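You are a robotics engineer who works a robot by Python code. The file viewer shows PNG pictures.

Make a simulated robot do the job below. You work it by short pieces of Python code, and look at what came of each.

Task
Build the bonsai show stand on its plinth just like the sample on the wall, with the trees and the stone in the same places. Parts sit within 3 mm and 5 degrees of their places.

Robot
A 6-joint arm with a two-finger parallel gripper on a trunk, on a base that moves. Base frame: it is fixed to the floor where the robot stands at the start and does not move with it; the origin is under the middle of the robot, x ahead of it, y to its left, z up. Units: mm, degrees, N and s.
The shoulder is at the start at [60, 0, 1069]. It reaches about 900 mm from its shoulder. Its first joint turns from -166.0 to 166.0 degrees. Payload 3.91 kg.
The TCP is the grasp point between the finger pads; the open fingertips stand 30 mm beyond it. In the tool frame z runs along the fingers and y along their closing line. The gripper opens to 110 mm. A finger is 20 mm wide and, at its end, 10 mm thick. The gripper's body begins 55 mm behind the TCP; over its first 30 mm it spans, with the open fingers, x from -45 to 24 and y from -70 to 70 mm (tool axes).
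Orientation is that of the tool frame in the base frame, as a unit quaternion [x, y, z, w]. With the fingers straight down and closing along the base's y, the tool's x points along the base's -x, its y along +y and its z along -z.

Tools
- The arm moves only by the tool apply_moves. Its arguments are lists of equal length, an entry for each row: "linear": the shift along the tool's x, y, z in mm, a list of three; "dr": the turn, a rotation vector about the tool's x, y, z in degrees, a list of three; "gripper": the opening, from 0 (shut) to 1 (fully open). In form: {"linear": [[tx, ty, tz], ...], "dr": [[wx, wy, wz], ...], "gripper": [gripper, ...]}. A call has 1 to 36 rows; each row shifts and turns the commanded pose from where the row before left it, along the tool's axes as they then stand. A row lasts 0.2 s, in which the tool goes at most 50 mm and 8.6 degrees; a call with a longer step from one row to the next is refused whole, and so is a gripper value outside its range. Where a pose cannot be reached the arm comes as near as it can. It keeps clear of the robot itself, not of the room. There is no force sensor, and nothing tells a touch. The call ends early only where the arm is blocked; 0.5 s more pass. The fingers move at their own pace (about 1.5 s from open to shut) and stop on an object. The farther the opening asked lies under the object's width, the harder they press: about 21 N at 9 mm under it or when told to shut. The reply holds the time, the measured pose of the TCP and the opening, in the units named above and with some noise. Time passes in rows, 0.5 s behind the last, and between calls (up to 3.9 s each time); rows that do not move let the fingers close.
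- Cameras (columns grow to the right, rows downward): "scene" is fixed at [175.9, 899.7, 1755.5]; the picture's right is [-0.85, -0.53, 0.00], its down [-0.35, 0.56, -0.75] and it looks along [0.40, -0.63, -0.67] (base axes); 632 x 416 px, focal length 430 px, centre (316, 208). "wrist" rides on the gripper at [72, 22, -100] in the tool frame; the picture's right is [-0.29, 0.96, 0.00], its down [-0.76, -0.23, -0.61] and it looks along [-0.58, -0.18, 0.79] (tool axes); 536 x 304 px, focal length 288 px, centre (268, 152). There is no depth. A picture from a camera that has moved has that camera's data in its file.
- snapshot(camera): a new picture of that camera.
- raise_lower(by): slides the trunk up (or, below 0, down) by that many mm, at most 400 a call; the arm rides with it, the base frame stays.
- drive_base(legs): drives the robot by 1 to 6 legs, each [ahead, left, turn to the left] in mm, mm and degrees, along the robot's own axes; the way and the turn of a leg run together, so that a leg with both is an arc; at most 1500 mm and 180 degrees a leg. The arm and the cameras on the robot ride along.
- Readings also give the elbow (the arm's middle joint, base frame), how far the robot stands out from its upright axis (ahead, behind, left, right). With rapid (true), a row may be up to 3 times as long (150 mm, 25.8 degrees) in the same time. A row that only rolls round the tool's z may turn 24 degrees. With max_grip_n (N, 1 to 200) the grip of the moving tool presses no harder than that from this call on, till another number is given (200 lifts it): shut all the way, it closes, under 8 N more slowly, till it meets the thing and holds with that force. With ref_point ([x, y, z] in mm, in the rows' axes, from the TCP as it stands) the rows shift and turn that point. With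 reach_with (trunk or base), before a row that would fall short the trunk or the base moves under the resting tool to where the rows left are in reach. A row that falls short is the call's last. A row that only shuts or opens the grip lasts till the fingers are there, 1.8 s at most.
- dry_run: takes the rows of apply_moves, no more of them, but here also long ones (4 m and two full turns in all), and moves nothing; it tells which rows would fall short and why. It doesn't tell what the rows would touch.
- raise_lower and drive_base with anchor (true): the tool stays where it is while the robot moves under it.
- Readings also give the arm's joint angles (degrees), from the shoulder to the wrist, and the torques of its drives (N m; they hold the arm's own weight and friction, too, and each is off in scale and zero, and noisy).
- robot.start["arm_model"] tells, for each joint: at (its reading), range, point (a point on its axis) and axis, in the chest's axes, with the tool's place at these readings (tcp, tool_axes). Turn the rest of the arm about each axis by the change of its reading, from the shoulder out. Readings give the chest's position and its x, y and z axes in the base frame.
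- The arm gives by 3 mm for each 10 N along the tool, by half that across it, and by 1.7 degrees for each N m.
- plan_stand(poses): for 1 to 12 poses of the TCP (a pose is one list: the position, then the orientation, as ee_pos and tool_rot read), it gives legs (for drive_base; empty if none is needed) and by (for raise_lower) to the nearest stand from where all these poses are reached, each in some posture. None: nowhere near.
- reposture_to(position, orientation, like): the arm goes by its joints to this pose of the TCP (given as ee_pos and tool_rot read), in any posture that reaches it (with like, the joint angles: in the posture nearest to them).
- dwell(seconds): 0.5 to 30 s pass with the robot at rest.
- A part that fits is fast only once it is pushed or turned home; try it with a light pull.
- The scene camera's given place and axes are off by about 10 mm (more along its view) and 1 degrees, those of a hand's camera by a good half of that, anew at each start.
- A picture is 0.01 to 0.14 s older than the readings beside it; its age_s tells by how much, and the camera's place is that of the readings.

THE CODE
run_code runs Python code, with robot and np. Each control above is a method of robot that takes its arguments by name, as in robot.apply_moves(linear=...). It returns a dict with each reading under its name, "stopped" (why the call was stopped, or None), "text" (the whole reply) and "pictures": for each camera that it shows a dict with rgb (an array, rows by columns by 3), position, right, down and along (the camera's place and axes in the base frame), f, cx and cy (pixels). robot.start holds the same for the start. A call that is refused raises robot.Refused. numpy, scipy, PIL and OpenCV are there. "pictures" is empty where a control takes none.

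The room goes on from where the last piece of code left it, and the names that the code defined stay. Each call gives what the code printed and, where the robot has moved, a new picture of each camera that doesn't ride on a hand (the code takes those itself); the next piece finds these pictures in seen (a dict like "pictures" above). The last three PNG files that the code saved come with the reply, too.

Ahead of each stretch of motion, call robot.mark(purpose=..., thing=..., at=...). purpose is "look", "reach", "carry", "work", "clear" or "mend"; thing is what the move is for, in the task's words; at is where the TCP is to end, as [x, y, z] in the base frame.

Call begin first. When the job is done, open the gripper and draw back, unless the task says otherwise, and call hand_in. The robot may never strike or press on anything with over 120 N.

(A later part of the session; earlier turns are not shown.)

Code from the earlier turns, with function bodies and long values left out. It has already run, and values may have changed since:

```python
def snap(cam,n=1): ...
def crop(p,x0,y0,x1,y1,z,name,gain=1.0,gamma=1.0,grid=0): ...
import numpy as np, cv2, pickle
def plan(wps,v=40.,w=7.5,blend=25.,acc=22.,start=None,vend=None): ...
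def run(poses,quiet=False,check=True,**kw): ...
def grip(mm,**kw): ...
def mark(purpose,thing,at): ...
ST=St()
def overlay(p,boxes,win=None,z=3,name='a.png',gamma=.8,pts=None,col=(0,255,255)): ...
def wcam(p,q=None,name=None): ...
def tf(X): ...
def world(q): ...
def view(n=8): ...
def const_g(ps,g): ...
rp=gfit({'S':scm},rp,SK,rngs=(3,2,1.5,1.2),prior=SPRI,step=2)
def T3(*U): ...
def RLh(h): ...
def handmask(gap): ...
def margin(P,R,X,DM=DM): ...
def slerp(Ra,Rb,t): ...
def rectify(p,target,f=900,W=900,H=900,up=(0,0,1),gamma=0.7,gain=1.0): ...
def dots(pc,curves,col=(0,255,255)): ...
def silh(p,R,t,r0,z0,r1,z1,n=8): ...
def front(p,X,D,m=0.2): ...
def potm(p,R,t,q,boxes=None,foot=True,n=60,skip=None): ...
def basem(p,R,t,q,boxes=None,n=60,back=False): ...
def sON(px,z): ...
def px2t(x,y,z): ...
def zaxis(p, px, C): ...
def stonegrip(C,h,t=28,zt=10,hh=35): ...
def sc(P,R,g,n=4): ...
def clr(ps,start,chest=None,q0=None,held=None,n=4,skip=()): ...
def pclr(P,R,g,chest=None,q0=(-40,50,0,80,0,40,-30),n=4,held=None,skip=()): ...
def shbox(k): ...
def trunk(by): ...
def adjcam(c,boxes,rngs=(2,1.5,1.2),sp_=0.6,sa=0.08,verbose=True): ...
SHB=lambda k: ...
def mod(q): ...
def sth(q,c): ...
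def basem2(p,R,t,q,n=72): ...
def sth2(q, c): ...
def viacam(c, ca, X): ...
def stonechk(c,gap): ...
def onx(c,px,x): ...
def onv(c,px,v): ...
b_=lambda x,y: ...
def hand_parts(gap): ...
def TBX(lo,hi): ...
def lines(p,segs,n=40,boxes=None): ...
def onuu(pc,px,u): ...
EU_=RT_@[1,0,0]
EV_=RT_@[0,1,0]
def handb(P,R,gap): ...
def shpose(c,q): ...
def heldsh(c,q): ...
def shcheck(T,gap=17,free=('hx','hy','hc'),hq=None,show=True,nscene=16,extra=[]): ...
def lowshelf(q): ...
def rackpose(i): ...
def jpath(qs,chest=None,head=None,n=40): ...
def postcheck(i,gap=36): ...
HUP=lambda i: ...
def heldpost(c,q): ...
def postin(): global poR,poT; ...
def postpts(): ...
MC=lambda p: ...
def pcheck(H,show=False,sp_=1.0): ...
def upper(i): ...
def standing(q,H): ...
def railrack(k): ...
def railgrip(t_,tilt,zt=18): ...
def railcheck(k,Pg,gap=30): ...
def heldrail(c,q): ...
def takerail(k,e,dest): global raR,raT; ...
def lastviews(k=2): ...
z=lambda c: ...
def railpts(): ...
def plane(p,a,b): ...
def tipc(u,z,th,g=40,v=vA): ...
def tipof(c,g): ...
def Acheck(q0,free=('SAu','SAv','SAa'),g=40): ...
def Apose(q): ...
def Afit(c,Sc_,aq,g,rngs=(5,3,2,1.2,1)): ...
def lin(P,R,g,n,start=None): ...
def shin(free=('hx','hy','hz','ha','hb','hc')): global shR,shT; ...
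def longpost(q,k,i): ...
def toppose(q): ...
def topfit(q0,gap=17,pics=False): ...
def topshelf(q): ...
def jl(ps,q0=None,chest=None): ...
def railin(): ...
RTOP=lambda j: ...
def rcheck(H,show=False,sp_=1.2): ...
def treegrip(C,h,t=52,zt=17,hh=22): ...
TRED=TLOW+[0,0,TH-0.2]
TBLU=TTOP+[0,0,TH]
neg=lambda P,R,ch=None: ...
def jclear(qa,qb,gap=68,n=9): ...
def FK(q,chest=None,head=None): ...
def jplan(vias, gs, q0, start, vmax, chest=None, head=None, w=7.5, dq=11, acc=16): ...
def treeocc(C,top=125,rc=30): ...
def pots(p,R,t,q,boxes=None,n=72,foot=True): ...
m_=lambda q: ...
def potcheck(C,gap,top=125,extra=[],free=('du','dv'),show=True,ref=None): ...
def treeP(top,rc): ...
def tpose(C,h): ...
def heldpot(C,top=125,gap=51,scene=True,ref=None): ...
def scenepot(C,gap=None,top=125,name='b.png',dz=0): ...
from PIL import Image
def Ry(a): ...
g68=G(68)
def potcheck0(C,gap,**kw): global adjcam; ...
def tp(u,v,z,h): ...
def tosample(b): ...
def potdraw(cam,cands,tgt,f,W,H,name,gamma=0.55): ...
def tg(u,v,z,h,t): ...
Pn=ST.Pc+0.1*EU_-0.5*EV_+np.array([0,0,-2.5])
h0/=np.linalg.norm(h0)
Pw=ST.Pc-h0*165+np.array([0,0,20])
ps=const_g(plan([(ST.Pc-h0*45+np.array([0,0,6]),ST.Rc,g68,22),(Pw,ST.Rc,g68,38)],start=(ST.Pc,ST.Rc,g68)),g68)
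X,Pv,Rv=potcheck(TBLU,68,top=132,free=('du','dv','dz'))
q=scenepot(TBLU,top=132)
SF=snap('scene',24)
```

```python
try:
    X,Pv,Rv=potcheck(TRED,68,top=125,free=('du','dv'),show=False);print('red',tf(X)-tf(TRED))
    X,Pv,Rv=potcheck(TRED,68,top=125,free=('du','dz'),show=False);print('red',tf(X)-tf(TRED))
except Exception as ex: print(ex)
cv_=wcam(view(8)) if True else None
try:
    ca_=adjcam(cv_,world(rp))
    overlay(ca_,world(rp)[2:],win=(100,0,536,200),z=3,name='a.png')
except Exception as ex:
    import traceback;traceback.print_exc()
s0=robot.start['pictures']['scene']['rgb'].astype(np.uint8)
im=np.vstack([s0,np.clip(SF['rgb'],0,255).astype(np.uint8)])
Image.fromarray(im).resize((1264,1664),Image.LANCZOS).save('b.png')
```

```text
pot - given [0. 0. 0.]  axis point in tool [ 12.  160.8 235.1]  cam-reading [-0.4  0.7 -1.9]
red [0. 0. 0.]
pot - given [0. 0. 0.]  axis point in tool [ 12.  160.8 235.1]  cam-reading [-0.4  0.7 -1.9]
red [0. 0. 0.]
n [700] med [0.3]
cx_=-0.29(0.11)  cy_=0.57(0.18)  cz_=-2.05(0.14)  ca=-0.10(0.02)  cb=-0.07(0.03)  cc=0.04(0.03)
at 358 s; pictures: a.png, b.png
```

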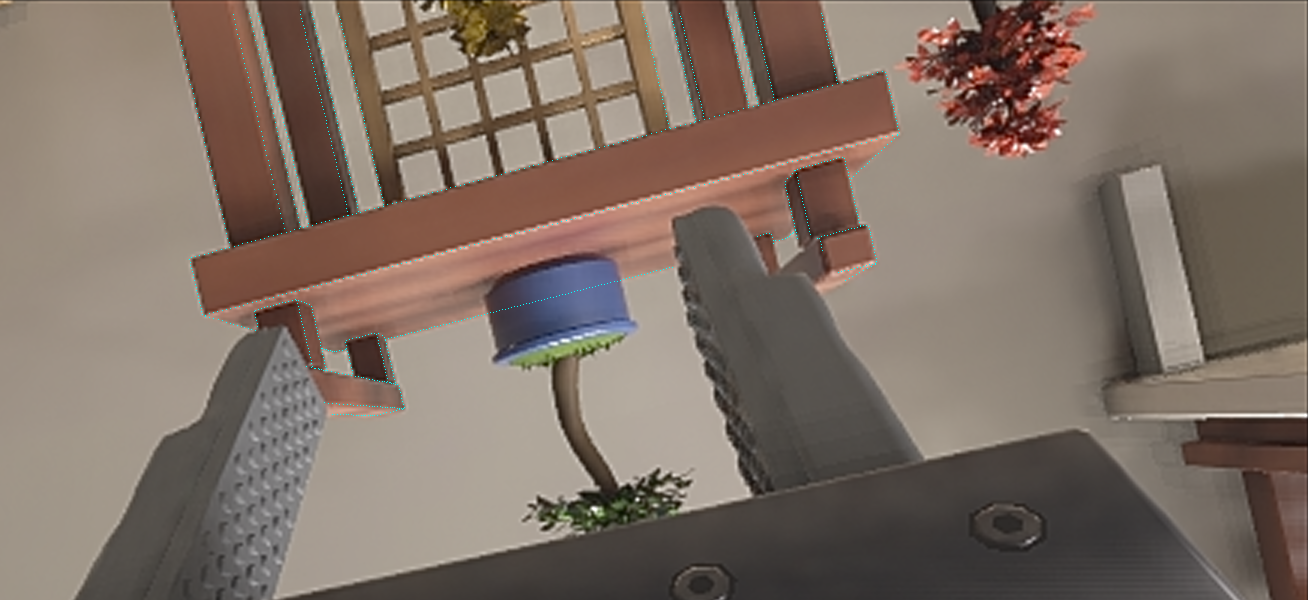

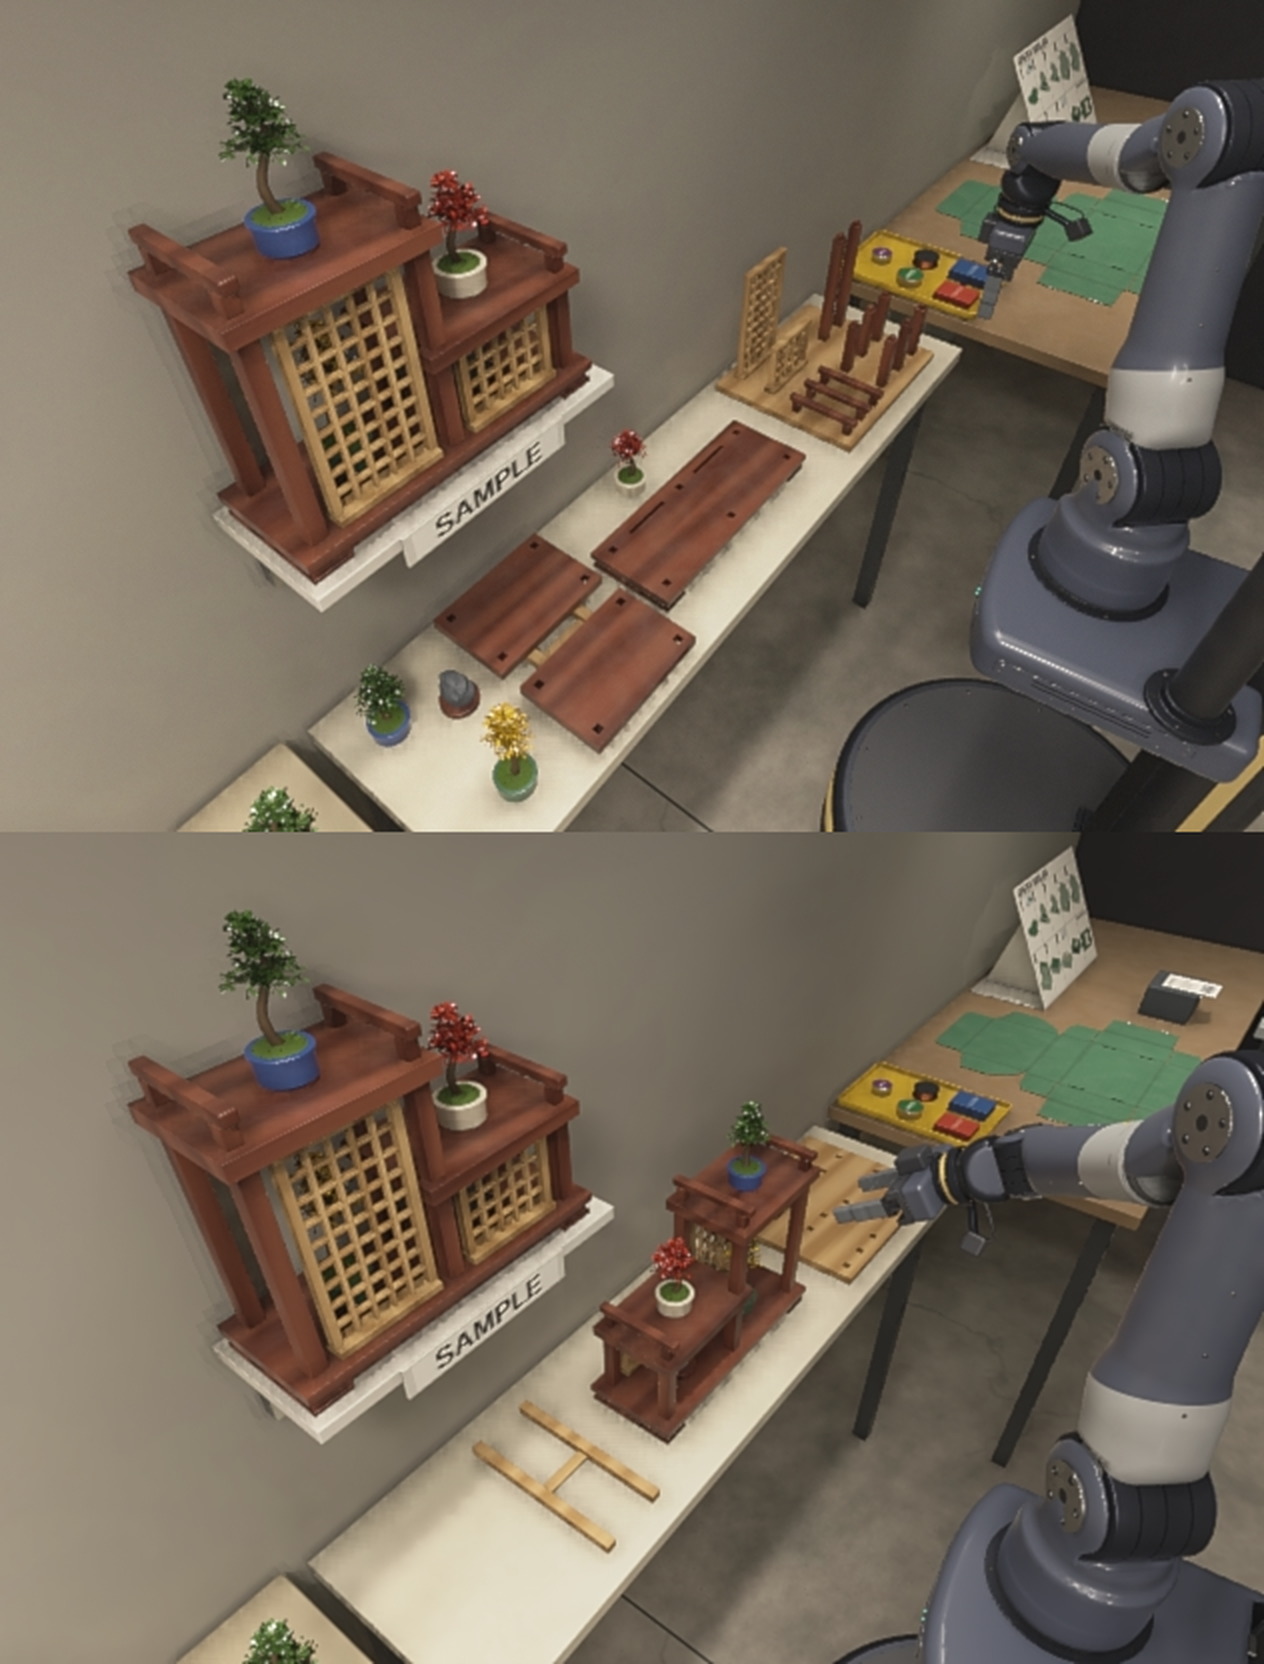

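Request:
hand_in()

```text
Handed in.
```

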